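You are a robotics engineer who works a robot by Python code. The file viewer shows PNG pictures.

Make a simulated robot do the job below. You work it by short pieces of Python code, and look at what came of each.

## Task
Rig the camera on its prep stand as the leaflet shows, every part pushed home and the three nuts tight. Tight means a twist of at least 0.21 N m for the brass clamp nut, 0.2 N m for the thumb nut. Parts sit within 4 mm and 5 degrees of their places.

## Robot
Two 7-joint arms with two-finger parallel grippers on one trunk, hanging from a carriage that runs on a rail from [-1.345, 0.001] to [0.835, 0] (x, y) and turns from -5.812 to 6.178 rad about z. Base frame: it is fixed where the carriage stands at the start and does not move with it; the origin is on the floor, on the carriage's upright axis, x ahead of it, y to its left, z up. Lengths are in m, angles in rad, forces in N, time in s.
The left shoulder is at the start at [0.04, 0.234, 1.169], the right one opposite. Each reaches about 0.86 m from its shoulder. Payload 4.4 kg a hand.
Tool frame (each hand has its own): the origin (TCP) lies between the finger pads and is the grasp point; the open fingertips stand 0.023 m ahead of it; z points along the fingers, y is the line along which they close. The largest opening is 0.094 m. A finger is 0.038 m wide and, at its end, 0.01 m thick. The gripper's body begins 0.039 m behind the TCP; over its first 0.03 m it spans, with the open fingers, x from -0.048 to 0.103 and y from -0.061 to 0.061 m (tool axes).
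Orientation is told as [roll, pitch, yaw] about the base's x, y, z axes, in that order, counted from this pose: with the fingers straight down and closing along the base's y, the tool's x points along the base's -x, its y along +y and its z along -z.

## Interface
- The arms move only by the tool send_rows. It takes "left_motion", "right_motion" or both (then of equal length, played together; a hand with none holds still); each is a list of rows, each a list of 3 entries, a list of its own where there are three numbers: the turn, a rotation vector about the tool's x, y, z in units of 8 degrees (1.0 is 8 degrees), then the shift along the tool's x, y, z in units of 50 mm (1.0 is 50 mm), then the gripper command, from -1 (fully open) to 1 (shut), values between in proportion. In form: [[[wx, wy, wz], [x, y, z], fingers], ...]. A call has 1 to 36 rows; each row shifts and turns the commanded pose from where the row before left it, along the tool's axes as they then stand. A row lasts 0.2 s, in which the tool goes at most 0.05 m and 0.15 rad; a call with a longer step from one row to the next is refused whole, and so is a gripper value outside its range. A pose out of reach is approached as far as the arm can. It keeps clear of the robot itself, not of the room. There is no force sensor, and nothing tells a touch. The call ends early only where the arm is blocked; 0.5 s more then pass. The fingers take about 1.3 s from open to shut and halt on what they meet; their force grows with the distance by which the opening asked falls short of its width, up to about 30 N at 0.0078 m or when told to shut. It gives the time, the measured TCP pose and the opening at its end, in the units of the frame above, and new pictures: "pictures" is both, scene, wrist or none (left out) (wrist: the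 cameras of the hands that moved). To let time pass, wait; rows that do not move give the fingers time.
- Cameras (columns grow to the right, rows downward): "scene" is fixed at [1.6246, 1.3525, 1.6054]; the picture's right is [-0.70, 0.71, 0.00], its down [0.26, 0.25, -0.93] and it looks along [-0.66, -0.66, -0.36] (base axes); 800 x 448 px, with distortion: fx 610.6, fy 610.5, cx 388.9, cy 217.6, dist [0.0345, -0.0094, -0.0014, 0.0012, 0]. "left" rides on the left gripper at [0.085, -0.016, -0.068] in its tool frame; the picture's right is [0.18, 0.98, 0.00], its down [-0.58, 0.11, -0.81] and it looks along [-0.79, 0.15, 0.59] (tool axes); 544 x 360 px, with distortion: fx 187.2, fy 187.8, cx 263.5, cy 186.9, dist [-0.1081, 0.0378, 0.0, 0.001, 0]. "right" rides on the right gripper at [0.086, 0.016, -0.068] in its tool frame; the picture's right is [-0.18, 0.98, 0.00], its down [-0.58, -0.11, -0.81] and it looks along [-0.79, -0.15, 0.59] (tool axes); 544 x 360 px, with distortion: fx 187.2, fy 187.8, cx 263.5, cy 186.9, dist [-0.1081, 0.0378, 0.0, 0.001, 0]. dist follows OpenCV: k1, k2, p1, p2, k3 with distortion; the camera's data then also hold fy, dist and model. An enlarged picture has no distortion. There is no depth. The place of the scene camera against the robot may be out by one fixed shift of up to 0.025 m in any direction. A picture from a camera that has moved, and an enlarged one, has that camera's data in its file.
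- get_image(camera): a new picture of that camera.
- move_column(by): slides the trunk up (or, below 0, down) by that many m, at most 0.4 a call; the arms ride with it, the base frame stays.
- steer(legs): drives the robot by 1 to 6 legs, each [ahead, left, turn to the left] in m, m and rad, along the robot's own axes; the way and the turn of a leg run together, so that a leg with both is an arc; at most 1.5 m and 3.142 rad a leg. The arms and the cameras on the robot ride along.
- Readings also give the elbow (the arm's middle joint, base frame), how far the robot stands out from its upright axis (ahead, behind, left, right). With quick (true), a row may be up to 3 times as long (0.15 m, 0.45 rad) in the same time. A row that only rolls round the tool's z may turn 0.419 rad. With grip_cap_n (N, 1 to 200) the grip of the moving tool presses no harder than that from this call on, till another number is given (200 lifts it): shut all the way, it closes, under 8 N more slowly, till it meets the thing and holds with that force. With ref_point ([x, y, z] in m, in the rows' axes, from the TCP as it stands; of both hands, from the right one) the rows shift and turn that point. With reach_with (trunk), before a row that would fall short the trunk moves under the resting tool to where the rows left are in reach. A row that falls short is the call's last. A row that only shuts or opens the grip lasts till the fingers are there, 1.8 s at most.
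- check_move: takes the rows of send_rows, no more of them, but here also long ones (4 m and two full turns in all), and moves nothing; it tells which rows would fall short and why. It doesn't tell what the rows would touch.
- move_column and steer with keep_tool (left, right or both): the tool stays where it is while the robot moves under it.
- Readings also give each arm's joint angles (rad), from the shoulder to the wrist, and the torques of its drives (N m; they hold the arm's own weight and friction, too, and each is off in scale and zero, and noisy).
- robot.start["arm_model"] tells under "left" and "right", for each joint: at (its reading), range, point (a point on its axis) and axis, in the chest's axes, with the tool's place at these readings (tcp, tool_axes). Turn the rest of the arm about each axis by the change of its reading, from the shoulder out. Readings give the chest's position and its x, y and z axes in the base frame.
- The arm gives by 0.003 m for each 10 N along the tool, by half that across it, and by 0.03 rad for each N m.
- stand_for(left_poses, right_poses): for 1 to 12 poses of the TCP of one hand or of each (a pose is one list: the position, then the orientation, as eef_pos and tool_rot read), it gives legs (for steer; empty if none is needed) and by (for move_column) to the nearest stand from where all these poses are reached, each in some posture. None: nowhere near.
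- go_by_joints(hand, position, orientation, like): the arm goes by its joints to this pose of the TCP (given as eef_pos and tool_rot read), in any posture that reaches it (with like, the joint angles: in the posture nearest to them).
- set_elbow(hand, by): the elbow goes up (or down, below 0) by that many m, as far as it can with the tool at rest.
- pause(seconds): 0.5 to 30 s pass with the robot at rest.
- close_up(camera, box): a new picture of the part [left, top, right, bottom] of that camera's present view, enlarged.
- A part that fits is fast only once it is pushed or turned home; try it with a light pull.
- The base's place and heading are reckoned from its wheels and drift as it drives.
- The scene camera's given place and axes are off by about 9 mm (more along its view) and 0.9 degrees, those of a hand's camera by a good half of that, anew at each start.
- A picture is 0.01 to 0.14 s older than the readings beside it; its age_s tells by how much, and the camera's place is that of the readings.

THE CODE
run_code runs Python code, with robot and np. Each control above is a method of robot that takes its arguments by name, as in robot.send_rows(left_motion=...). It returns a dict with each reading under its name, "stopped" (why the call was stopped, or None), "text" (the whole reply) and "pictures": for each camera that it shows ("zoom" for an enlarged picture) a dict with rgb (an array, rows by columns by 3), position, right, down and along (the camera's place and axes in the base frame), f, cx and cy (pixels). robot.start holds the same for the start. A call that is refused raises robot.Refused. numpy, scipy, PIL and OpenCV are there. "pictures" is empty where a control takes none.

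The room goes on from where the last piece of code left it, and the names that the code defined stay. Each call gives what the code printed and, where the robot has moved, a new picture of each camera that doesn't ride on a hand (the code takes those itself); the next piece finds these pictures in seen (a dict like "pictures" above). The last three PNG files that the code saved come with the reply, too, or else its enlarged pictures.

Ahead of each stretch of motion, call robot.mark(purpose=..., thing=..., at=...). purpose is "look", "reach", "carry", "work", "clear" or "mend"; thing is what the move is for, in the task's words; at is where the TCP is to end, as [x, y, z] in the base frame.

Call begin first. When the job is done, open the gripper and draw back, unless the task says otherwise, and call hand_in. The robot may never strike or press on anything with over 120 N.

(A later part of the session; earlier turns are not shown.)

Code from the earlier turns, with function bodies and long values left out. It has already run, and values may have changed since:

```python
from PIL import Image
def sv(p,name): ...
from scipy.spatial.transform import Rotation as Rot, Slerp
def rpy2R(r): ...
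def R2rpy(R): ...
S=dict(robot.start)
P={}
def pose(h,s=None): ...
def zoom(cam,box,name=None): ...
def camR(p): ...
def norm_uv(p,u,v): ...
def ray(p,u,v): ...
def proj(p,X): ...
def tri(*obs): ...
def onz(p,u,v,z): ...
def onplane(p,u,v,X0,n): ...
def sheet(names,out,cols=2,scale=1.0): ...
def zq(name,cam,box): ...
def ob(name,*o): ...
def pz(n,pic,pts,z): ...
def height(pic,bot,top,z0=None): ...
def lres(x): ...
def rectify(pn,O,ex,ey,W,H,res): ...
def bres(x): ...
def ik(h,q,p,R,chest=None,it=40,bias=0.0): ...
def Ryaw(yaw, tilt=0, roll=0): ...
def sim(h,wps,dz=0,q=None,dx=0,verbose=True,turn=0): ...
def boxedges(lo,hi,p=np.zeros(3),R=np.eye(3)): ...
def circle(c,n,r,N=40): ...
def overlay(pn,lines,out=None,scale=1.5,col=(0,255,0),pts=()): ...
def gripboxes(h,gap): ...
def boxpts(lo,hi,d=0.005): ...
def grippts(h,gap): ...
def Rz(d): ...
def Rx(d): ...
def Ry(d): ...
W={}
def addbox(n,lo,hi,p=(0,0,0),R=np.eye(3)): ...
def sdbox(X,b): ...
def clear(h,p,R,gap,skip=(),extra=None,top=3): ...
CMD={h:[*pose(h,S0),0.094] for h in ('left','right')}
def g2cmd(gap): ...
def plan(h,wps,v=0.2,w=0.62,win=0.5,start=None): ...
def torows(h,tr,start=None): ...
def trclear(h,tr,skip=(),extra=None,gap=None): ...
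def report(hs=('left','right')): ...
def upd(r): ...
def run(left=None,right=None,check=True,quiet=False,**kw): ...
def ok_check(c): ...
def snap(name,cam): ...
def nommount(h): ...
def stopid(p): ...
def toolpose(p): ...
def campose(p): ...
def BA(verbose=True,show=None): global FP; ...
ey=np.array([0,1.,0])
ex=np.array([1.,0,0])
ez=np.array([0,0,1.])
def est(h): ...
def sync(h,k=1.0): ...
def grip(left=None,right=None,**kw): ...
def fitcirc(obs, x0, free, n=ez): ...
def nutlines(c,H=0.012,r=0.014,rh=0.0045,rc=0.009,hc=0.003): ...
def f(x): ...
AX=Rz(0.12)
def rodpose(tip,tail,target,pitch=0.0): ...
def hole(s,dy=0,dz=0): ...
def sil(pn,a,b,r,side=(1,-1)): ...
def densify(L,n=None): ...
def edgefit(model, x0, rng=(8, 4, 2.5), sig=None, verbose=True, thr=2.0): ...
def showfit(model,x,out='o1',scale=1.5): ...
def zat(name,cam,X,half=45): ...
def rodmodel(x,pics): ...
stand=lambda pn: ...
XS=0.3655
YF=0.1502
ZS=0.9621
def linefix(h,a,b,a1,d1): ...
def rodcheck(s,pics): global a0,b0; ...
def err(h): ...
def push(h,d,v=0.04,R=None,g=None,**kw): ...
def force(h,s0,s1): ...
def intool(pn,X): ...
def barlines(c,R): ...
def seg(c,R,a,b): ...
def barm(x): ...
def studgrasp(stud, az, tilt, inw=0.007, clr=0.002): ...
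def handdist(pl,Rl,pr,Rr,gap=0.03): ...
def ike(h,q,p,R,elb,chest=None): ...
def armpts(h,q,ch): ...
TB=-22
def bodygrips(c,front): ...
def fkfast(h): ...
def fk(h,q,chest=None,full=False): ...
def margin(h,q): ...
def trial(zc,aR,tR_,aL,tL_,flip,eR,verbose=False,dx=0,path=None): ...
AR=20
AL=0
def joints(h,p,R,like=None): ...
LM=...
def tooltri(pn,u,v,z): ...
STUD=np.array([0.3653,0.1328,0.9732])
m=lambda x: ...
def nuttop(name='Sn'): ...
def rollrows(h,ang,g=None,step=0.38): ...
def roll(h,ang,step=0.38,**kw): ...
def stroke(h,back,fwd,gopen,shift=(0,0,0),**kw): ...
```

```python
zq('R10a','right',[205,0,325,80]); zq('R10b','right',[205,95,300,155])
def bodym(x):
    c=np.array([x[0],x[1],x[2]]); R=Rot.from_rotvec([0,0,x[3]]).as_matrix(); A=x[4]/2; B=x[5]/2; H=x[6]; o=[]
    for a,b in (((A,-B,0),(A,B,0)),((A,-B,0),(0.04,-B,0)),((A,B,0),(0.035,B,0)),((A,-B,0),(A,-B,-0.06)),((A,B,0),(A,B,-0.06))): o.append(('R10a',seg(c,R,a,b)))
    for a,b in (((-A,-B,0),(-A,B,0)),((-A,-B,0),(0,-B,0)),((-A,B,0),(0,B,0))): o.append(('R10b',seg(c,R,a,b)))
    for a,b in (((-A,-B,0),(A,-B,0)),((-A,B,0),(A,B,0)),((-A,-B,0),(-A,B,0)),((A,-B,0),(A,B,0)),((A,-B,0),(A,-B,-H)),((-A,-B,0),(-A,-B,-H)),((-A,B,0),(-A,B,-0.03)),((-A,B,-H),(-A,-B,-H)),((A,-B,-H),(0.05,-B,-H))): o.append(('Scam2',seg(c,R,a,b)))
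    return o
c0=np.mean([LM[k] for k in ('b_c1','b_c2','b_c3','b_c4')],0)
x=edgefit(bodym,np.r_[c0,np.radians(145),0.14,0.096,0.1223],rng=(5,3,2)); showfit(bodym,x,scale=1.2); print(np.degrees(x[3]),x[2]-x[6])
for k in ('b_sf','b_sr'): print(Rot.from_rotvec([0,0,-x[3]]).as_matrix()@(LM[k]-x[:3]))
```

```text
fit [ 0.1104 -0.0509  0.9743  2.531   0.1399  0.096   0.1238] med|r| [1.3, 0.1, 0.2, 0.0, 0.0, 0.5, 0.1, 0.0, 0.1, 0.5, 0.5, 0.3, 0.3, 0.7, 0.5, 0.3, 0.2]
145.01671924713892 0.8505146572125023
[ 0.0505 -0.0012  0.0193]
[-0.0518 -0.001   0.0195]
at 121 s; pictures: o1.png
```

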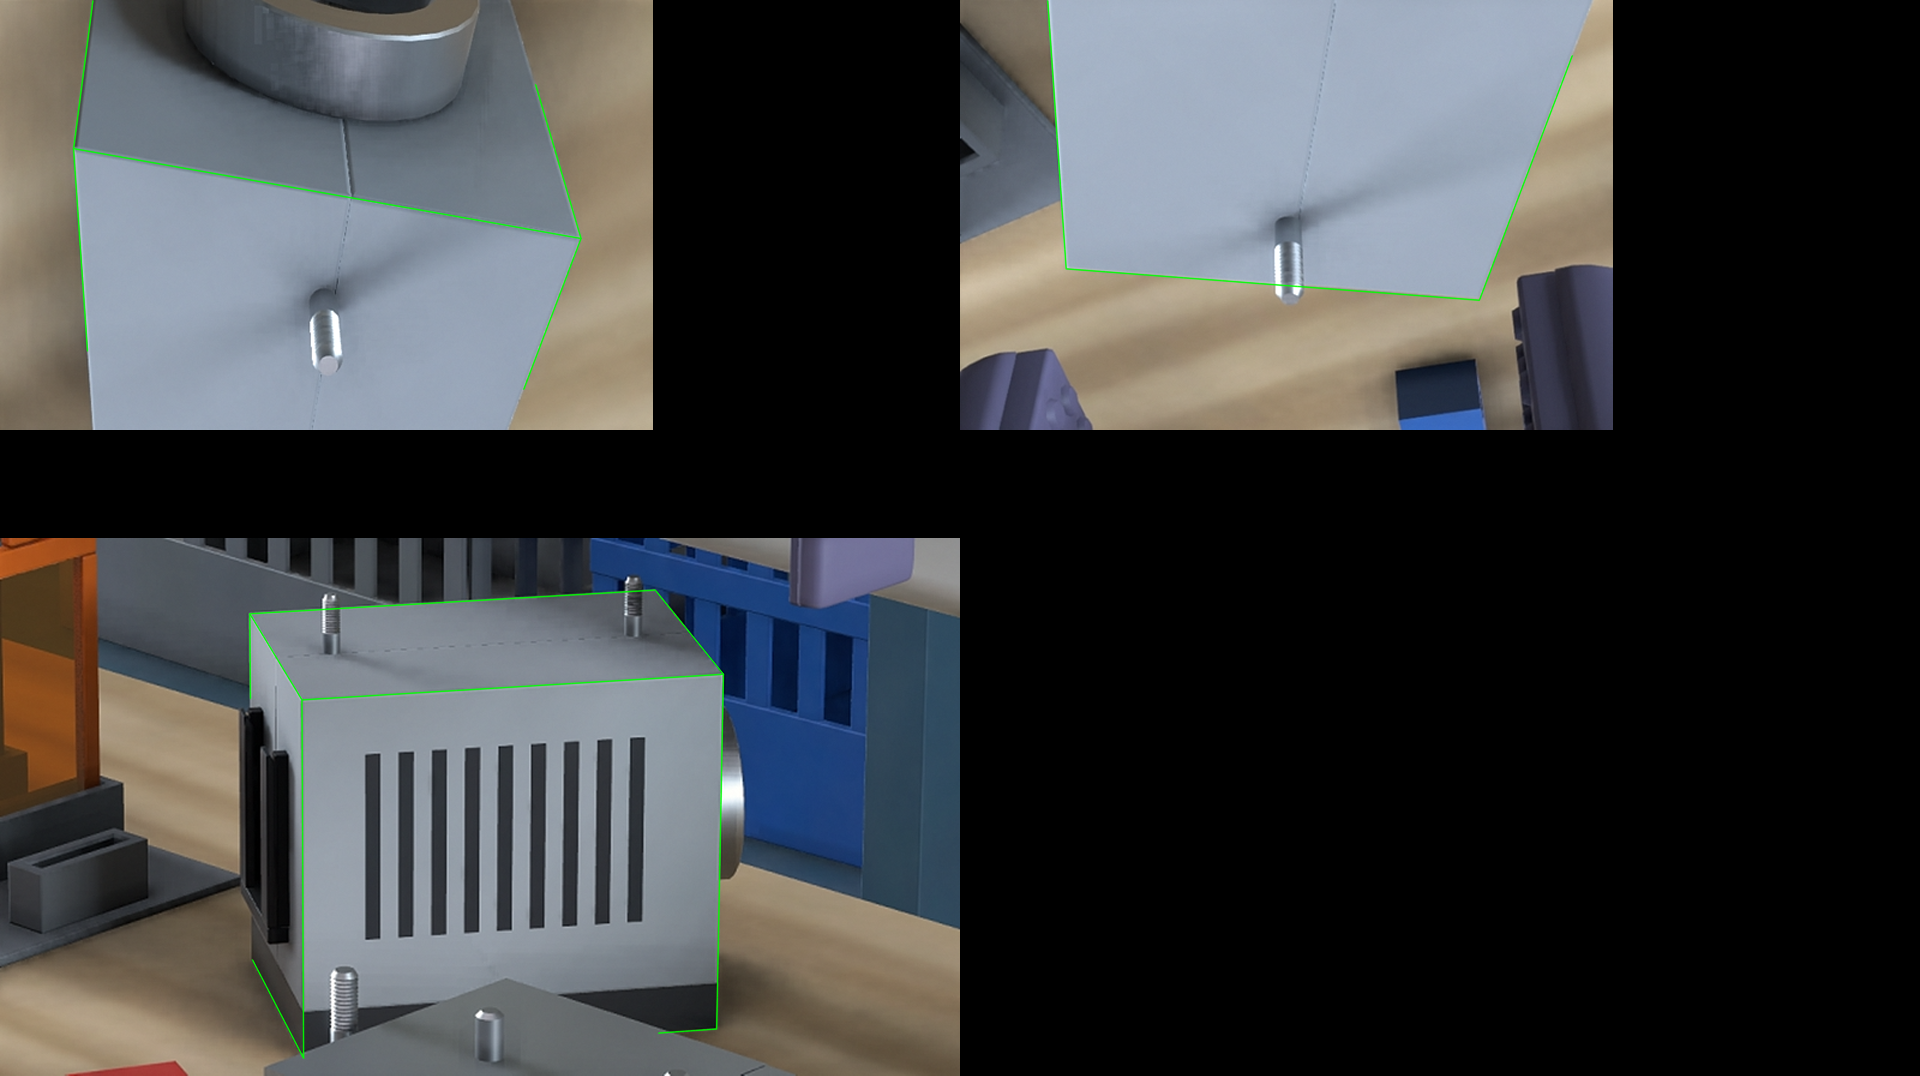

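```python
BH=0.124; BC=np.array([0.1112,-0.0505,0.8503]); BA0=145.0
addbox('body',[-0.07,-0.048,0],[0.07,0.048,BH],BC,Rz(BA0)); addbox('body_v',[-0.083,-0.03,0.02],[0.085,0.03,0.105],BC,Rz(BA0))
addbox('brass',[0.351,0.118,0.9617],[0.38,0.147,0.9757])
def bodygrips(c,front):
    f=Rz(front)@ex; top=np.array(c)+[0,0,BH]
    return studgrasp(top-0.051*f,front+180+AL,TB),studgrasp(top+0.051*f,front+AR,TB)
robot.mark(purpose='clear',thing='brass clamp nut',at=[0.365,0.133,1.05])
grip(left=0.04); sync('left',0.7); sync('right',0.7)
(pl,Rl),(pr,Rr)=bodygrips(BC,BA0); pc=CMD['left'][0]; print(R2rpy(CMD['left'][1]),R2rpy(Rl))
tl=plan('left',[dict(p=pc+[0,0,0.04],v=0.12),dict(p=[0.30,0.0,1.07],R=Ryaw(165,-10)),dict(p=pl+[0.01,-0.01,0.055],R=Rl,g=0.03),dict(p=pl+[0,0,0.03],v=0.08)])
tr=plan('right',[dict(p=pr+[-0.005,0,0.055],R=Rr,g=0.03,v=0.08),dict(p=pr+[0,0,0.03],v=0.06)])
print(trclear('left',tl),trclear('right',tr))
ql=sim('left',[(t[0],t[1]) for t in tl[::4]+tl[-1:]]); qr=sim('right',[(t[0],t[1]) for t in tr[::4]+tr[-1:]])
print(handdist(pl,Rl,pr,Rr))
robot.mark(purpose='reach',thing='camera body',at=pl.tolist())
if run(left=tl,right=tr):
    snap('L11','left'); snap('R11','right')
```

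```text
grip t 122.4 None 0.0394 0.0421
sync left [-0.6 -0.6  0.8] [ 0.1 -1.9 -5.5]
sync right [-0.7 -0.1 -0.1] [ 0.1 -5.6 -1.3]
[ 0.0003  0.0013 -2.9021] [ 0.     -0.384   2.5307]
[(2.2, 'brass', 0, [-0.01, -0.02, 0.023]), (9.2, 'slab', 0, [-0.019, -0.03, 0.023]), (9.6, 'bar', 0, [-0.019, -0.02, 0.023]), (14.4, 'stud', 0, [-0.005, -0.02, 0.023])] [(32.0, 'body', 8, [0.019, 0.015, 0.023]), (51.0, 'body_v', 8, [0.019, 0.015, 0.023]), (140.7, 'filters', 8, [-0.019, -0.025, 0.023]), (156.8, 'table', 8, [0.019, 0.015, 0.023])]
[0.365 0.132 0.994] [ 0.85  0.47 -1.92  1.49  0.84 -0.95 -1.51] elbow [0.3  0.38 1.36] err 0.0000
[0.336 0.074 1.047] [ 0.92  0.4  -1.92  1.65  0.92 -1.12 -1.62] elbow [0.32 0.35 1.37] err 0.0000
[ 0.252 -0.03   1.066] [ 0.89  0.13 -1.96  1.62  1.07 -1.29 -1.83] elbow [0.32 0.25 1.35] err 0.0000
[ 0.156 -0.083  1.045] [ 0.74 -0.08 -2.01  1.48  1.1  -1.39 -1.95] elbow [0.28 0.18 1.32] err 0.0000
[ 0.151 -0.079  1.035] [ 0.72 -0.07 -2.02  1.46  1.08 -1.38 -1.96] elbow [0.27 0.18 1.31] err 0.0000
[ 0.06  -0.03   1.117] [-0.27  0.36 -1.35  2.16 -0.41 -1.75  1.55] elbow [-0.05 -0.34  1.25] err 0.0000
[ 0.066 -0.023  1.066] [-0.22  0.34 -1.42  1.96 -0.52 -1.63  1.67] elbow [-0.03 -0.33  1.24] err 0.0000
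[ 0.071 -0.022  1.035] [-0.19  0.33 -1.43  1.85 -0.52 -1.55  1.72] elbow [-0.02 -0.33  1.24] err 0.0000
[ 0.071 -0.022  1.035] [-0.19  0.33 -1.43  1.85 -0.52 -1.55  1.72] elbow [-0.02 -0.33  1.24] err 0.0000
0.036273474564051715
t 125.9 rows 15
left p [ 0.1507 -0.0777  1.036 ] err mm [-0.6  0.9  1.3] rot mrad [-3.6  1.3  1.8] gap 0.0309 
   q [0.778, -0.101, -2.098, 1.464, 1.148, -1.307, -1.929] tq [10.04, -6.65, 4.2, 5.27, 0.42, -0.24, 0.33] elb [0.2897, 0.1698, 1.3252]
right p [ 0.0721 -0.0217  1.0345] err mm [ 0.7  0.1 -0.2] rot mrad [ 2.3  1.4 -1.5] gap 0.03 
   q [-0.232, 0.321, -1.374, 1.845, -0.548, -1.524, 1.684] tq [-1.91, -1.14, -1.46, 6.09, -0.36, 0.07, 0.1] elb [-0.0376, -0.3262, 1.242]
at 126 s; pictures: scene, L11.png, R11.png
```

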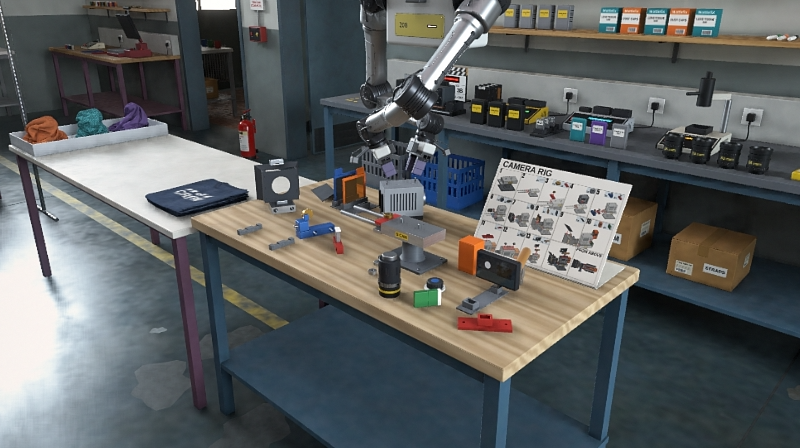

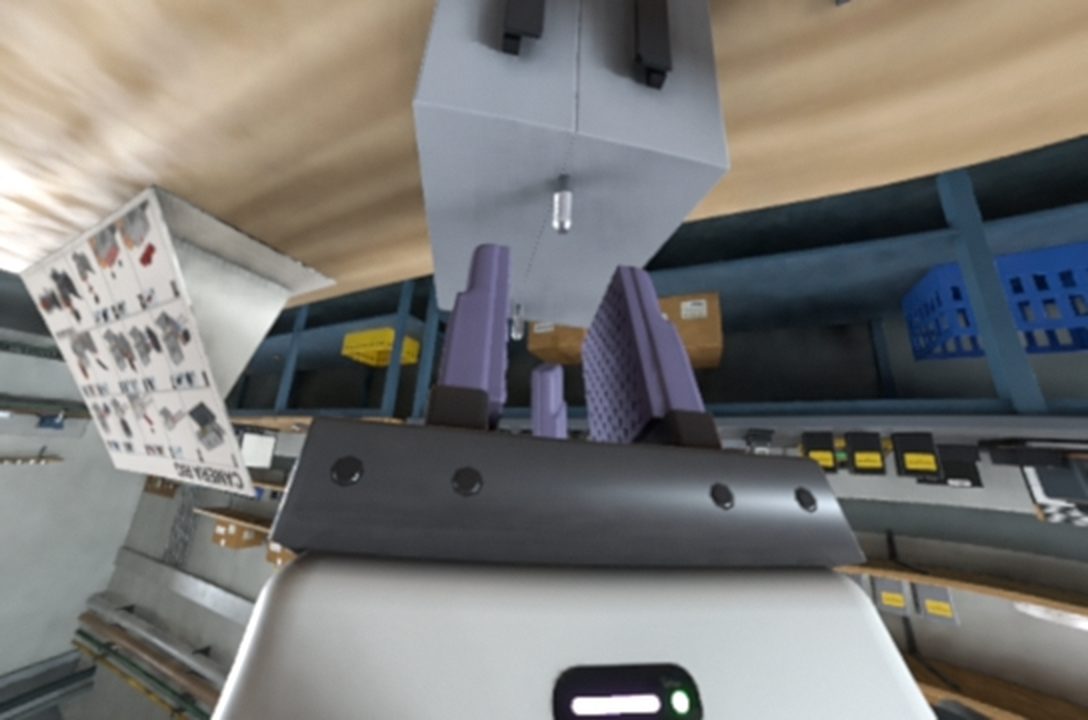

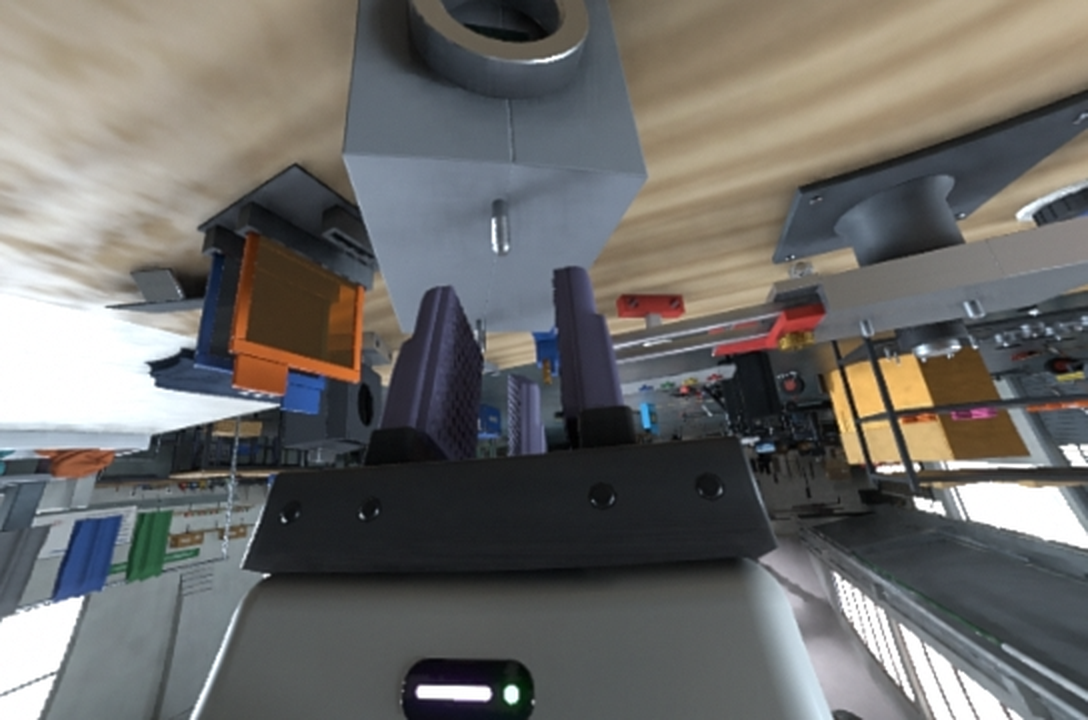

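```python
zq('L11a','left',[195,0,375,125]); zq('R11a','right',[160,0,335,135]); zq('L11b','left',[235,0,350,55]); zq('R11b','right',[195,0,305,60])
def bodylines(c,front):
    R=Rz(front); L=boxedges([-0.07,-0.048,0],[0.07,0.048,BH],c,R)
    for s in (-1,1): L+=[circle(c+R@np.array([s*0.051,0,BH+z]),ez,0.003) for z in (0,0.018)]
    return L
ims=[overlay(n,bodylines(BC,BA0),None,1) for n in ('L11a','R11a')]+[P['L11b']['rgb'],P['R11b']['rgb']]
Image.fromarray(np.vstack([np.hstack(ims[:2]),np.hstack(ims[2:])])).save('o1.png')
zq('R11c','right',[45,120,125,175]); zq('R11d','right',[90,75,200,215]); sheet(['R11c','R11d'],'sh1')
def rigid(path,hold,v=0.11,w=0.45,win=0.6):
    # path: [(c,front_deg,speed)], first is the start; hold: {hand:(p_rel,R_rel)}
    wps=[dict(p=c,R=Rz(a),v=vv) for c,a,vv in path[1:]]
    tr=plan(None,wps,w=w,win=win,start=(np.array(path[0][0]),Rz(path[0][1]),0))
    return {h:[(c+R@hp,R@hR,0.0) for c,R,_ in tr] for h,(hp,hR) in hold.items()},tr
BF=np.array([XS,YF,ZS])+AX@ey*0.075
hold={h:(Rz(-BA0)@(p-BC),Rz(-BA0)@R) for h,(p,R) in zip(('left','right'),bodygrips(BC,BA0))}
bpath=[(BC+[0,0,0.03],BA0,0.1),(BC+[0.04,0.05,0.085],172,0.11),(np.array([0.22,0.11,0.99]),213,0.11),(np.array([0.30,0.18,0.995]),250,0.11),(BF+[0,0,0.03],270.12,0.08),(BF,270.12,0.04)]
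T,tb=rigid(bpath,hold); print(len(tb))
print(robot.check_move(left_motion=torows('left',T['left'][:36]),right_motion=torows('right',T['right'][:36]))['text'])
```

```text
33
every row is in reach
at 126 s; pictures: scene, o1.png, sh1.png
```

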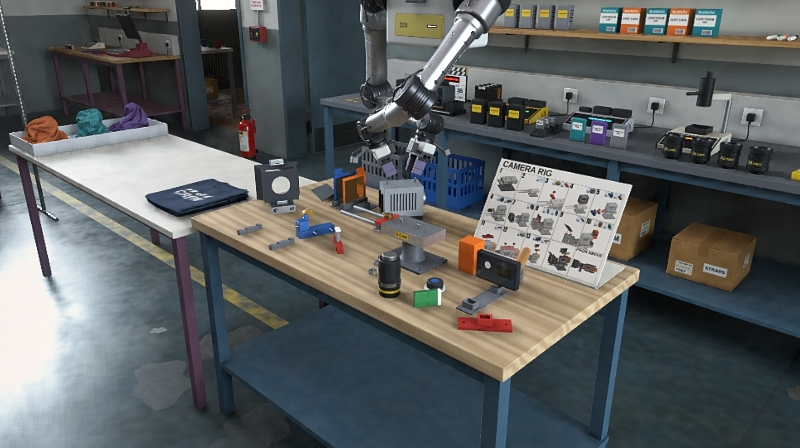

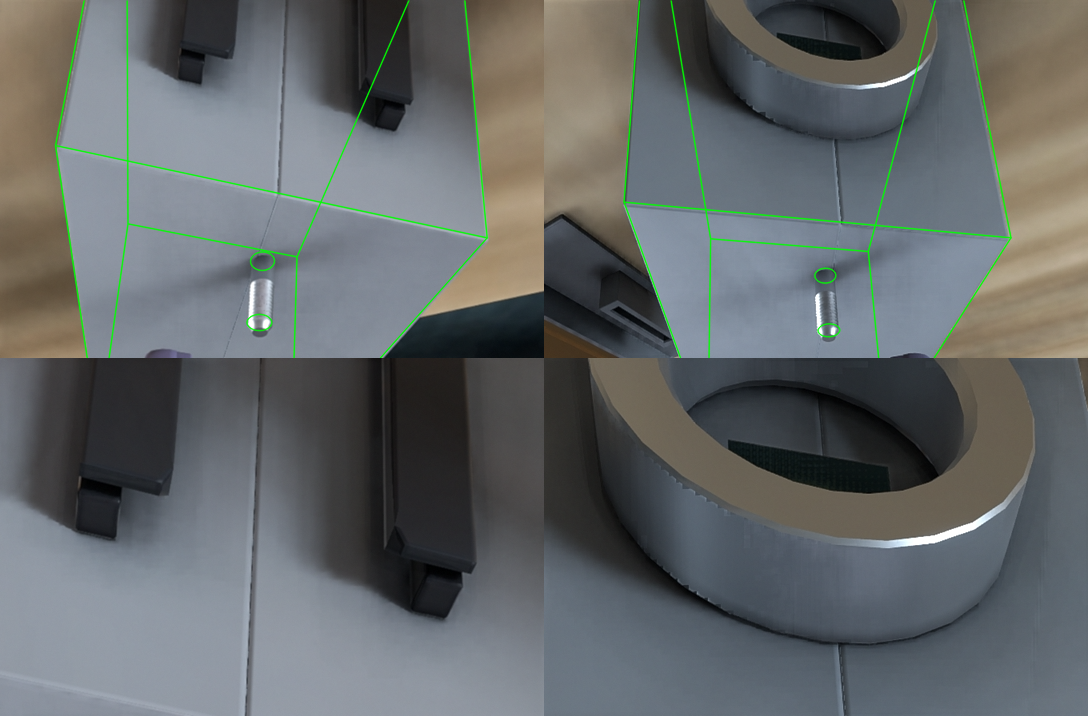

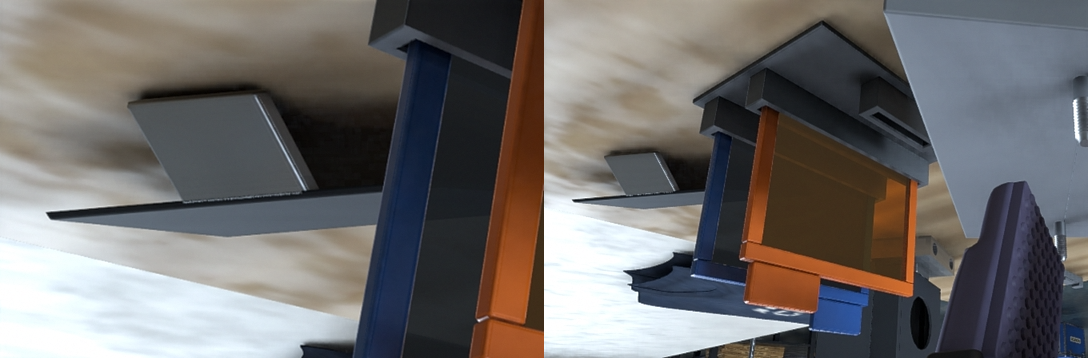

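```python
sync('left',0.7); sync('right',0.7)
run(left=plan('left',[dict(p=pl,R=Rl,g=0.022,v=0.05)]),right=plan('right',[dict(p=pr,R=Rr,g=0.022,v=0.05)]))
sync('left',0); sync('right',0)
zat('Sg','scene',BC+[0,0,0.13],32); zat('Lg','left',LM['b_sr'],50); zat('Rg','right',LM['b_sf'],50)
showfit(lambda x:[(pn,L) for pn in ('Lg','Rg','Sg') for L in bodylines(BC,BA0)],None,scale=1)
```

```text
sync left [-1.2  0.7  0.6] [-3.8  0.8  2.2]
sync right [0.5 0.3 0.2] [ 2.6  2.3 -1.9]
t 128.1 rows 6
left p [ 0.1526 -0.0778  1.004 ] err mm [ 1.3  0.8 -0.7] rot mrad [-1.5  1.1  0. ] gap 0.0225 
   q [0.731, -0.12, -2.114, 1.346, 1.138, -1.262, -1.995] tq [9.2, -6.65, 4.16, 4.39, 0.43, -0.25, 0.26] elb [0.2698, 0.1629, 1.3154]
right p [ 0.0709 -0.0218  1.004 ] err mm [-0.5 -0.  -0.7] rot mrad [-1.8  0.4  6.1] gap 0.0228 
   q [-0.213, 0.309, -1.381, 1.74, -0.539, -1.45, 1.726] tq [-0.91, -1.38, -1.47, 6.31, -0.36, 0.11, -0.03] elb [-0.0337, -0.3212, 1.2401]
sync left [ 1.5 -0.1 -0.6] [-1.8  0.9  0.1]
sync right [-0.2  0.1 -0.1] [-1.2  0.4  5.9]
at 128 s; pictures: scene, o1.png
```

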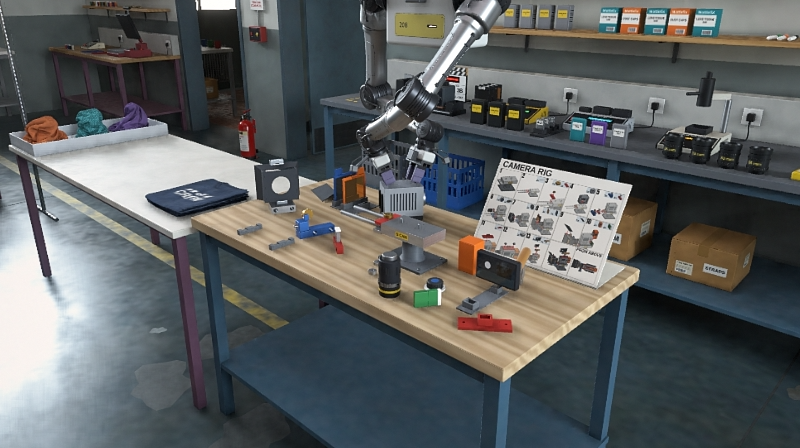

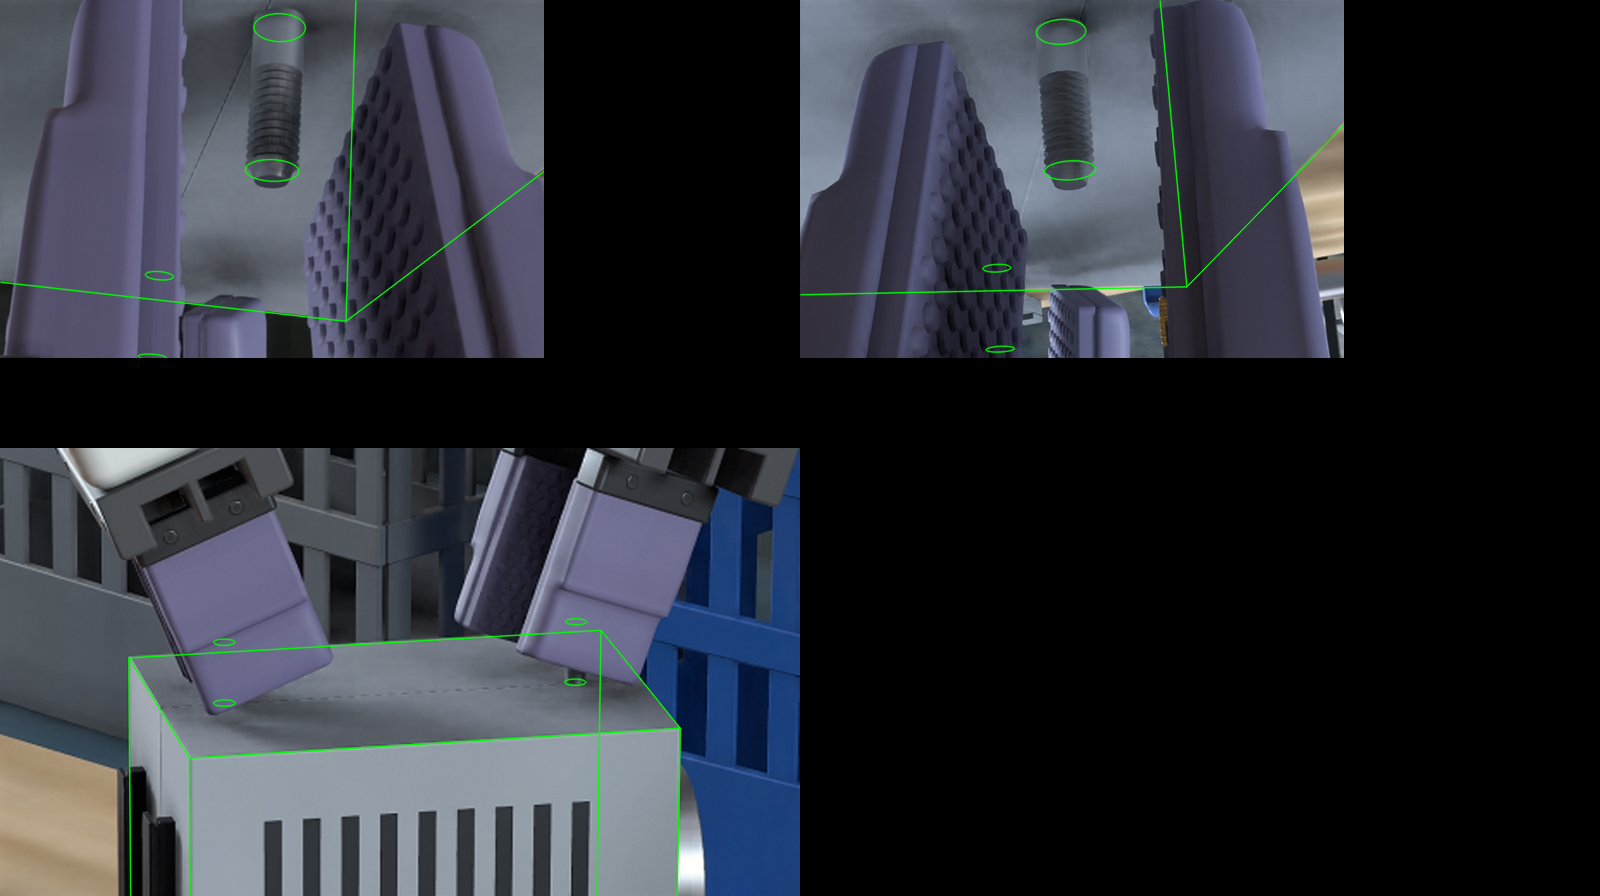

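```python
grip(left=0.0,right=0.0); s0=dict(S)
hold={h:(Rz(-BA0)@(CMD[h][0]-BC),Rz(-BA0)@CMD[h][1]) for h in ('left','right')}
HB={h:(Rz(-BA0)@(est(h)[0]-BC),Rz(-BA0)@est(h)[1]) for h in ('left','right')}
zq('Lh0','left',[225,105,325,185]); zq('Rh0','right',[205,110,305,190])
robot.mark(purpose='carry',thing='camera body',at=(BF+[0,0,0.15]).tolist())
T,tb=rigid([(BC,BA0,0),(BC+[0,0,0.02],BA0,0.03)],hold,win=0.4)
run(**T); print(force('left',s0,S),force('right',s0,S))
zq('Lh1','left',[225,105,325,185]); zq('Rh1','right',[205,110,305,190]); sheet(['Lh0','Rh0','Lh1','Rh1'],'sh1')
zat('Sg','scene',BC+[0,0,0.09],45); overlay('Sg',bodylines(BC+[0,0,0.02],BA0),'o1',1.3)
```

```text
grip t 129.0 None 0.0055 0.0056
t 130.6 rows 6
left p [ 0.1516 -0.0786  1.024 ] err mm [ 0.3  0.  -0.7] rot mrad [-0.9  1.9 -2. ] gap 0.0055 
   q [0.761, -0.106, -2.1, 1.421, 1.145, -1.295, -1.955] tq [10.44, -8.01, 5.81, 5.96, 0.74, -0.04, 0.21] elb [0.2832, 0.1656, 1.321]
right p [ 0.0712 -0.0221  1.0246] err mm [-0.2 -0.3 -0.1] rot mrad [-3.1  2.9  3.3] gap 0.0056 
   q [-0.227, 0.318, -1.374, 1.812, -0.545, -1.501, 1.693] tq [-1.98, -4.09, -1.53, 8.93, -0.56, 0.33, 0.0] elb [-0.0334, -0.3244, 1.2431]
[ 0.5 -2.2  5.4 -0.1  0.2  0.1] [-0.3  1.4  9.4  0.3  0.1  0.1]
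at 131 s; pictures: scene, sh1.png, o1.png
```

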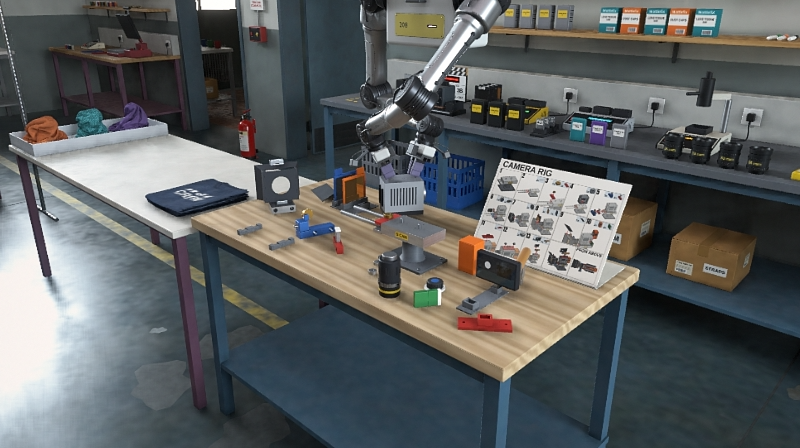

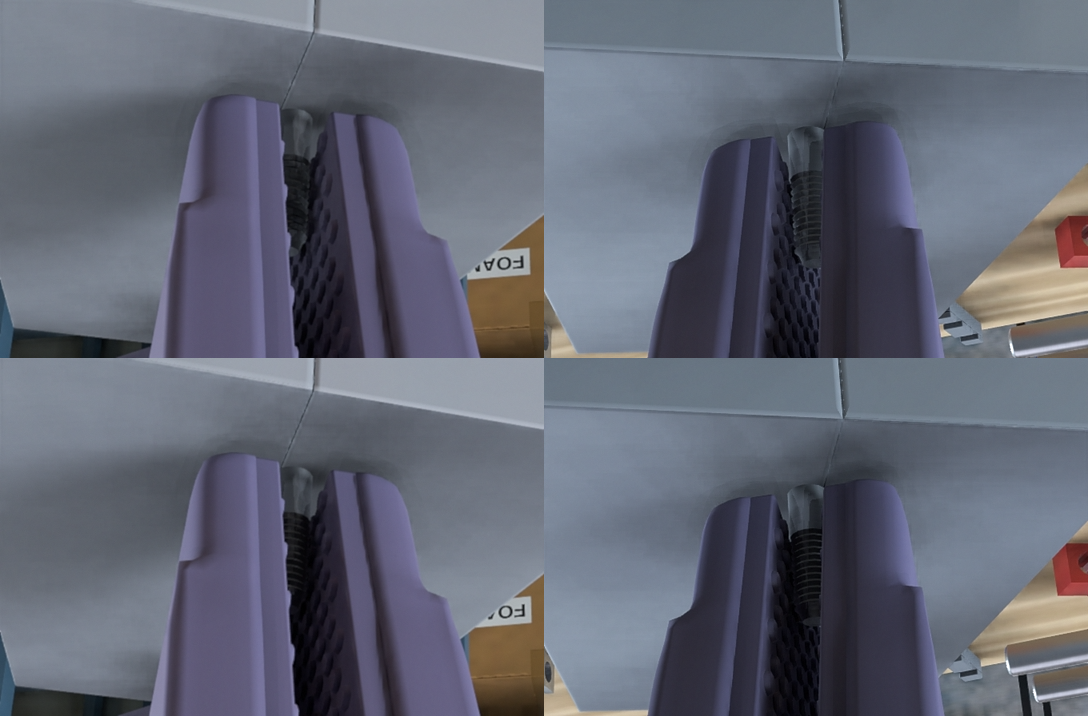

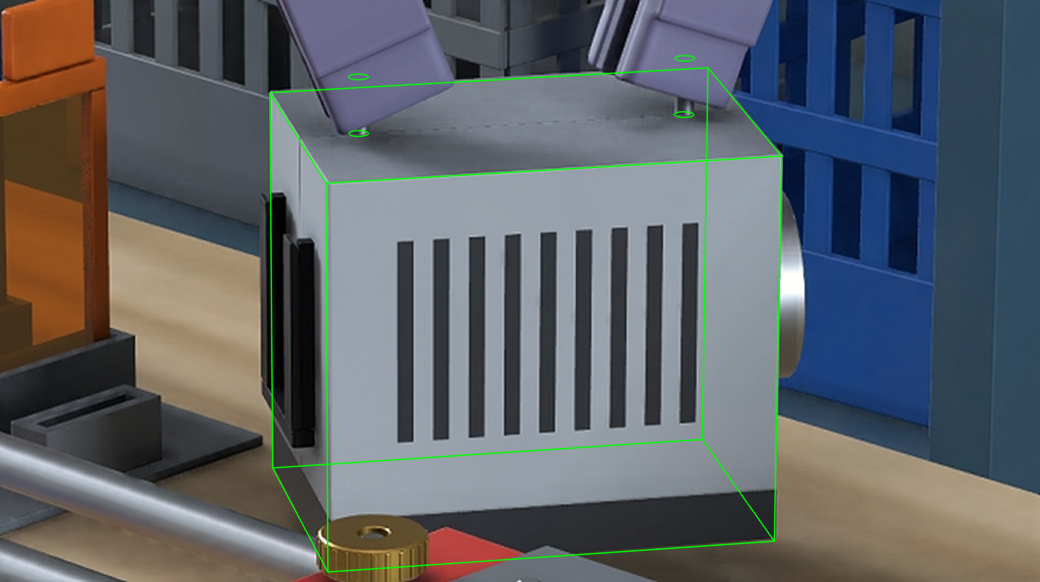

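```python
del W['body'],W['body_v']
addbox('pins',[0.361,0.186,0.96],[0.37,0.2645,0.975]); addbox('batt',[0.245,0.37,0.85],[0.33,0.44,0.947])
bpath=[(BC+[0,0,0.02],BA0,0.1),(BC+[0.03,0.04,0.085],168,0.11),(np.array([0.20,0.10,0.995]),210,0.11),(np.array([0.30,0.185,1.0]),250,0.11),(BF+[0,0,0.032],270.12,0.08),(BF+[0,0,0.019],270.12,0.04)]
T,tb=rigid(bpath,hold); bpts=boxpts([-0.083,-0.048,0],[0.085,0.048,BH],0.008)
best={}
for i,(c,R,_) in enumerate(tb):
    for n,b in W.items():
        d=sdbox(bpts@R.T+c,b).min()
        if d<best.get(n,(9,))[0]: best[n]=(round(d,4),i)
print(len(tb),sorted(best.items(),key=lambda a:a[1])[:6]); print(trclear('left',T['left'],gap=0.006),trclear('right',T['right'],gap=0.006))
if run(**T):
    zq('Lh1','left',[225,105,325,185]); zq('Rh1','right',[205,110,305,190]); sheet(['Lh0','Rh0','Lh1','Rh1'],'sh1')
    zat('Sg','scene',BF+[0,0,0.065],55); overlay('Sg',bodylines(BF+[0,0,0.019],270.12),'o1',1.6); snap('R12','right')
```

```text
30 [('brass', (np.float64(0.0054), 29)), ('pins', (np.float64(0.0061), 29)), ('stud', (np.float64(0.0085), 29)), ('slab', (np.float64(0.019), 29)), ('bar', (np.float64(0.0194), 29)), ('table', (np.float64(0.0234), 0))]
[(74.6, 'filters', 0, [0.108, 0.002, -0.058]), (120.7, 'rodA', 2, [0.108, -0.034, -0.058]), (133.4, 'pins', 29, [0.019, -0.003, 0.023]), (145.0, 'slab', 29, [0.019, 0.003, 0.023])] [(132.4, 'brass', 29, [0.019, 0.013, 0.023]), (133.1, 'pins', 29, [0.019, -0.01, 0.023]), (136.5, 'stud', 29, [0.019, 0.013, 0.023]), (145.0, 'slab', 29, [0.019, 0.003, 0.023])]
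t 136.8 rows 30
left p [0.3644 0.2735 1.1346] err mm [-0.8 -0.7 -0.9] rot mrad [ 4.   3.7 -1.8] gap 0.0055 
   q [0.841, 1.075, -1.616, 1.888, 1.276, -0.761, -0.778] tq [12.65, 7.07, 6.4, 6.18, 1.03, 0.9, 0.15] elb [0.1934, 0.5488, 1.4606]
right p [0.3643 0.1751 1.1354] err mm [-0.5 -1.  -0.1] rot mrad [-1.2  3.5 -1.5] gap 0.0056 
   q [0.787, -0.024, -1.508, 1.353, 0.998, -1.152, -0.583] tq [20.95, -9.23, 8.39, 6.42, 0.46, 1.07, 0.07] elb [0.3071, -0.1926, 1.3374]
at 137 s; pictures: scene, sh1.png, o1.png, R12.png
```

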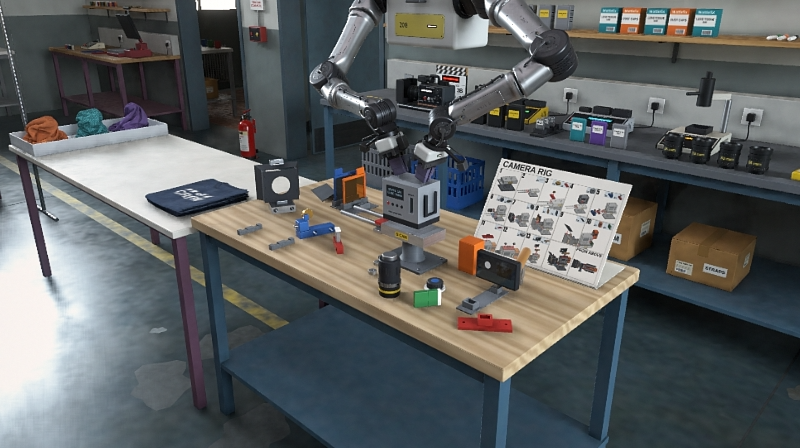

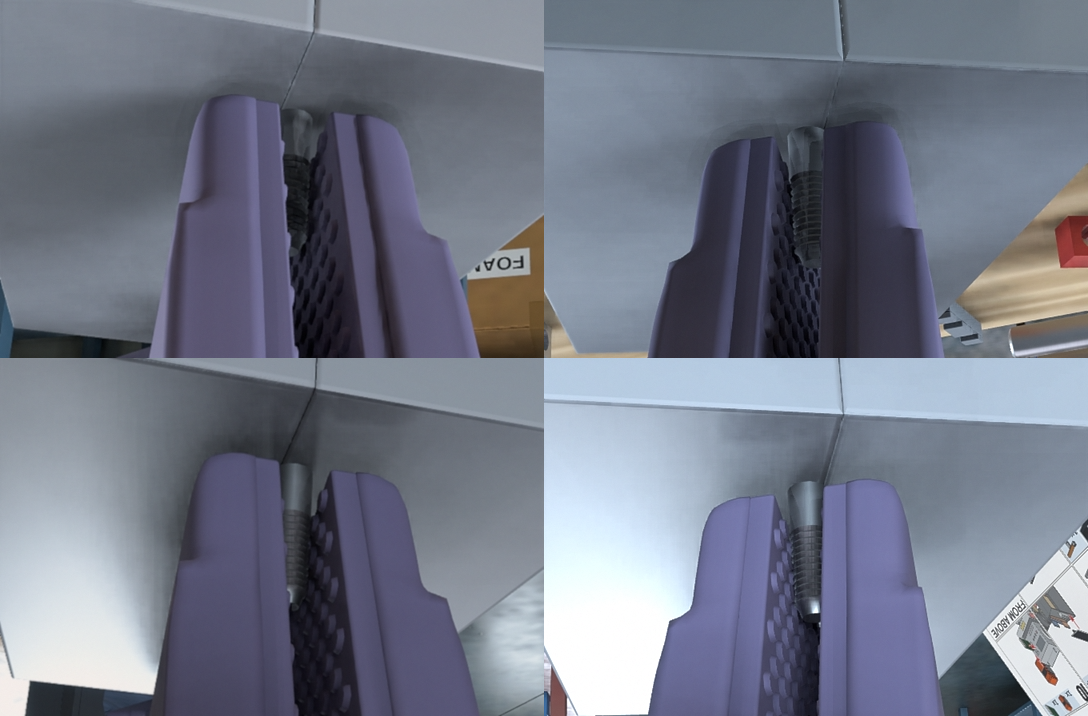

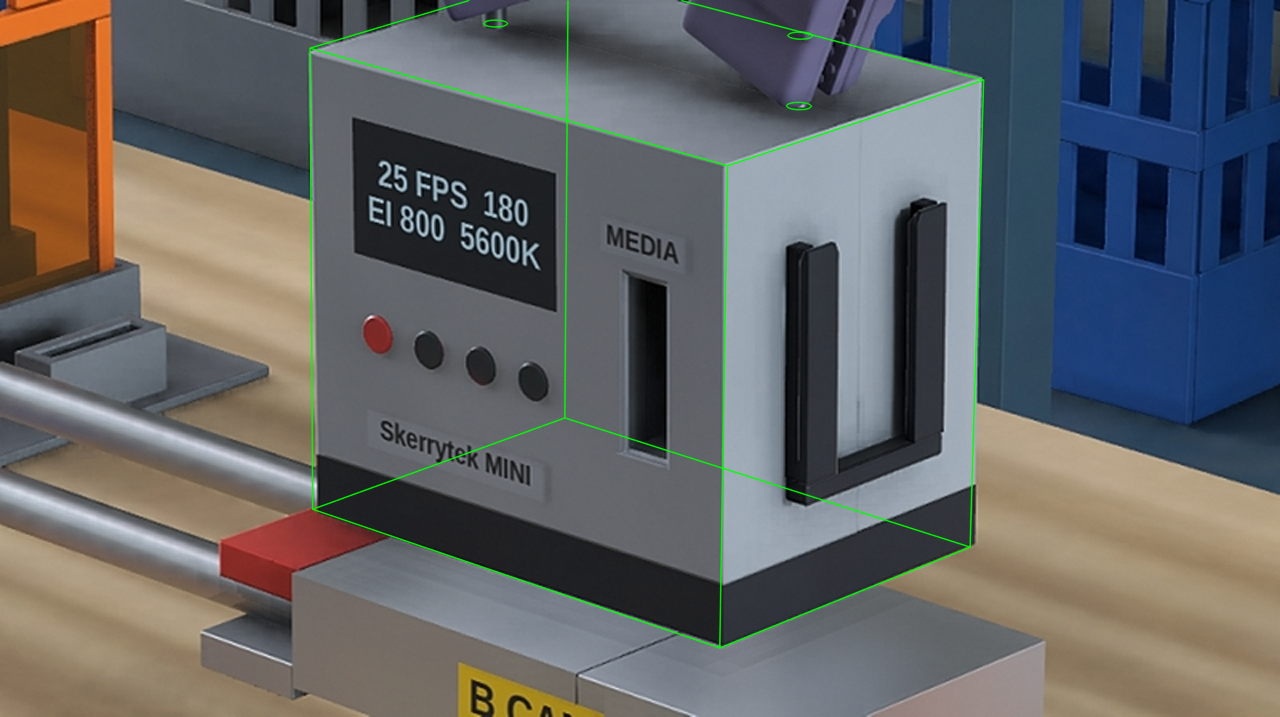

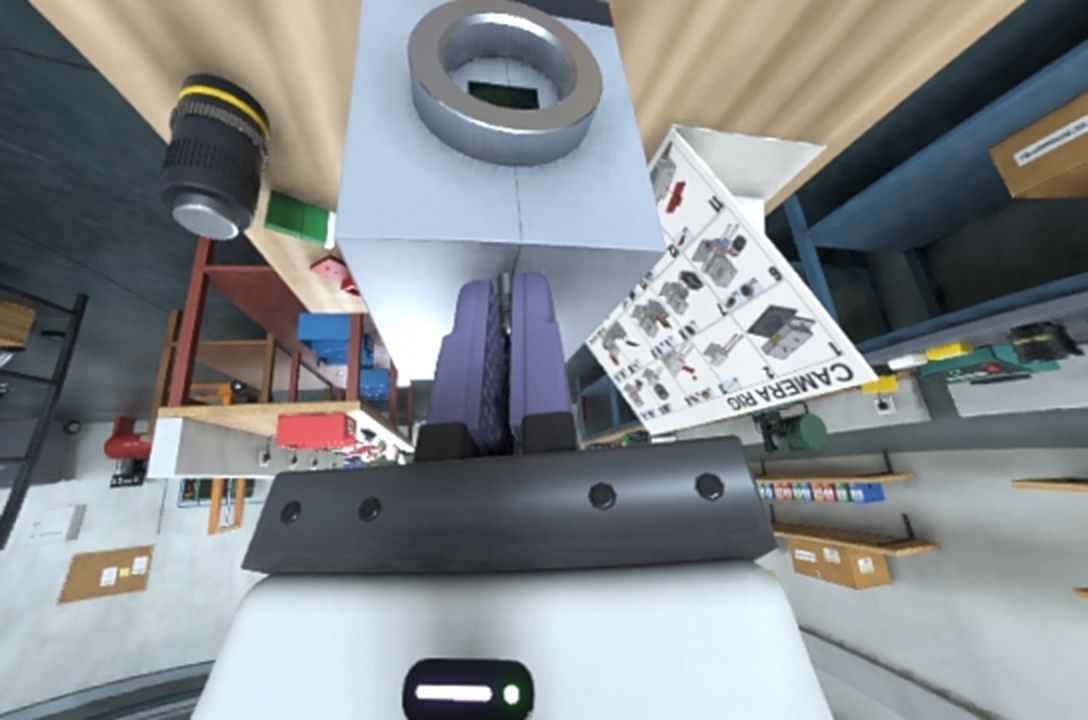

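```python
zq('R12a','right',[160,0,345,135]); zq('L12a','left',[170,0,400,140]); zat('Sg','scene',BF+[0,0,0.075],62)
def bodym(x):
    c=x[:3]; R=Rot.from_rotvec(x[3:6]).as_matrix()@Rz(270.12); A=0.0698;B=0.0478;H=BH; o=[]
    for a,b in (((A,-B,H),(A,B,H)),((A,-B,H),(A,-B,0.01)),((A,B,H),(A,B,0.04)),((A,-B,H),(0.03,-B,H)),((A,B,H),(0.03,B,H))): o.append(('R12a',seg(c,R,a,b)))
    for a,b in (((-A,-B,H),(-A,B,H)),((-A,-B,H),(-A,-B,0.03)),((-A,B,H),(-A,B,0.03)),((-A,-B,H),(-0.04,-B,H)),((-A,B,H),(-0.04,B,H))): o.append(('L12a',seg(c,R,a,b)))
    for a,b in (((-A,B,H),(A,B,H)),((-A,B,0),(A,B,0)),((-A,B,H),(-A,-B,H)),((-A,B,0),(-A,-B,0)),((A,B,0),(A,B,H)),((-A,B,0),(-A,B,H)),((-A,-B,0),(-A,-B,H))): o.append(('Sg',seg(c,R,a,b)))
    return o
x=edgefit(bodym,np.r_[BF+[-0.001,-0.001,0.0185],0,0,0],rng=(6,3,2)); showfit(bodym,x,scale=1.2); print('offset mm',(x[:3]-BF)*1000)
print('holes',[(x[:3]+Rot.from_rotvec(x[3:6]).as_matrix()@AX@ey*s) for s in (-0.035,0.035)],LM['pin1'],LM['pin2'])
```

```text
fit [0.3645 0.2257 0.9805 0.0097 0.0068 0.007 ] med|r| [0.4, 0.6, 0.3, 0.6, 0.3, 0.6, 2.5, 0.1, 0.3, 0.3, 0.1, 0.6, 0.7, 0.3, 0.7, 1.6, 0.4]
offset mm [-0.8919  0.4723 18.3508]
holes [array([0.3648, 0.1907, 0.9801]), array([0.3641, 0.2607, 0.9808])] [0.3658 0.1901 0.9748] [0.3657 0.2604 0.9751]
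at 137 s; pictures: o1.png
```

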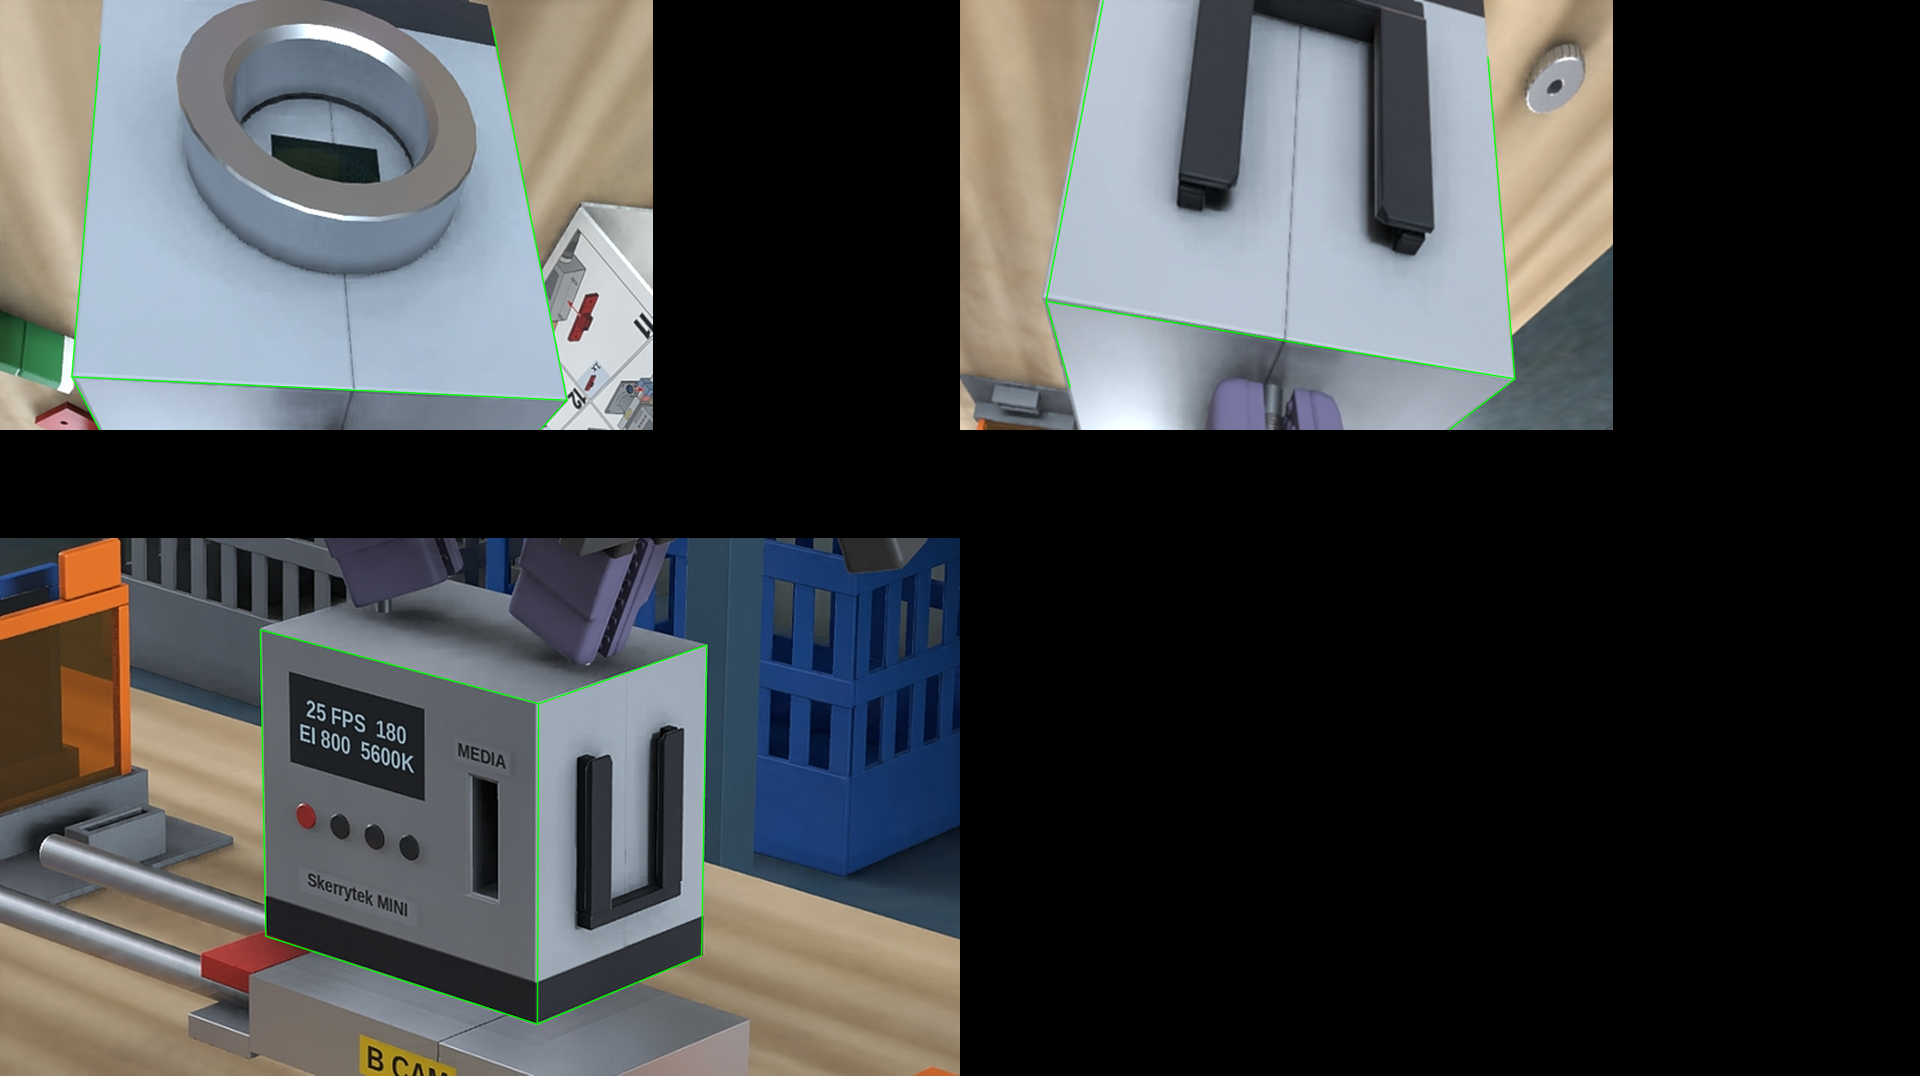

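```python
BF=np.array([0.3656,0.2252,ZS])
Q=Rot.from_rotvec(-x[3:6]).as_matrix(); T={}
for h in ('left','right'):
    cp,cR,g=CMD[h]; T[h]=plan(h,[dict(p=BF+[0,0,0.0155]+Q@(cp-x[:3]),R=Q@cR,T=0.4),dict(p=BF+[0,0,0.006]+Q@(cp-x[:3]),v=0.02)],win=0.2)
e0={h:err(h) for h in T}; s0=dict(S)
run(**T,quiet=True); print({h:np.round(err(h)-e0[h],1) for h in T},force('left',s0,S),force('right',s0,S))
zat('Sg','scene',BF+[0,0,0.03],55); overlay('Sg',bodylines(BF+[0,0,0.006],270.12),'o1',1.5)
```

```text
{'left': array([ 0.5, -0.2,  0.4]), 'right': array([-0.4,  0.5,  0.2])} [ 0.5 -0.2  0.1  0.  -0.2  0.1] [-2.4 -0.6  1.2  0.1 -0.1 -0. ]
at 138 s; pictures: scene, o1.png
```

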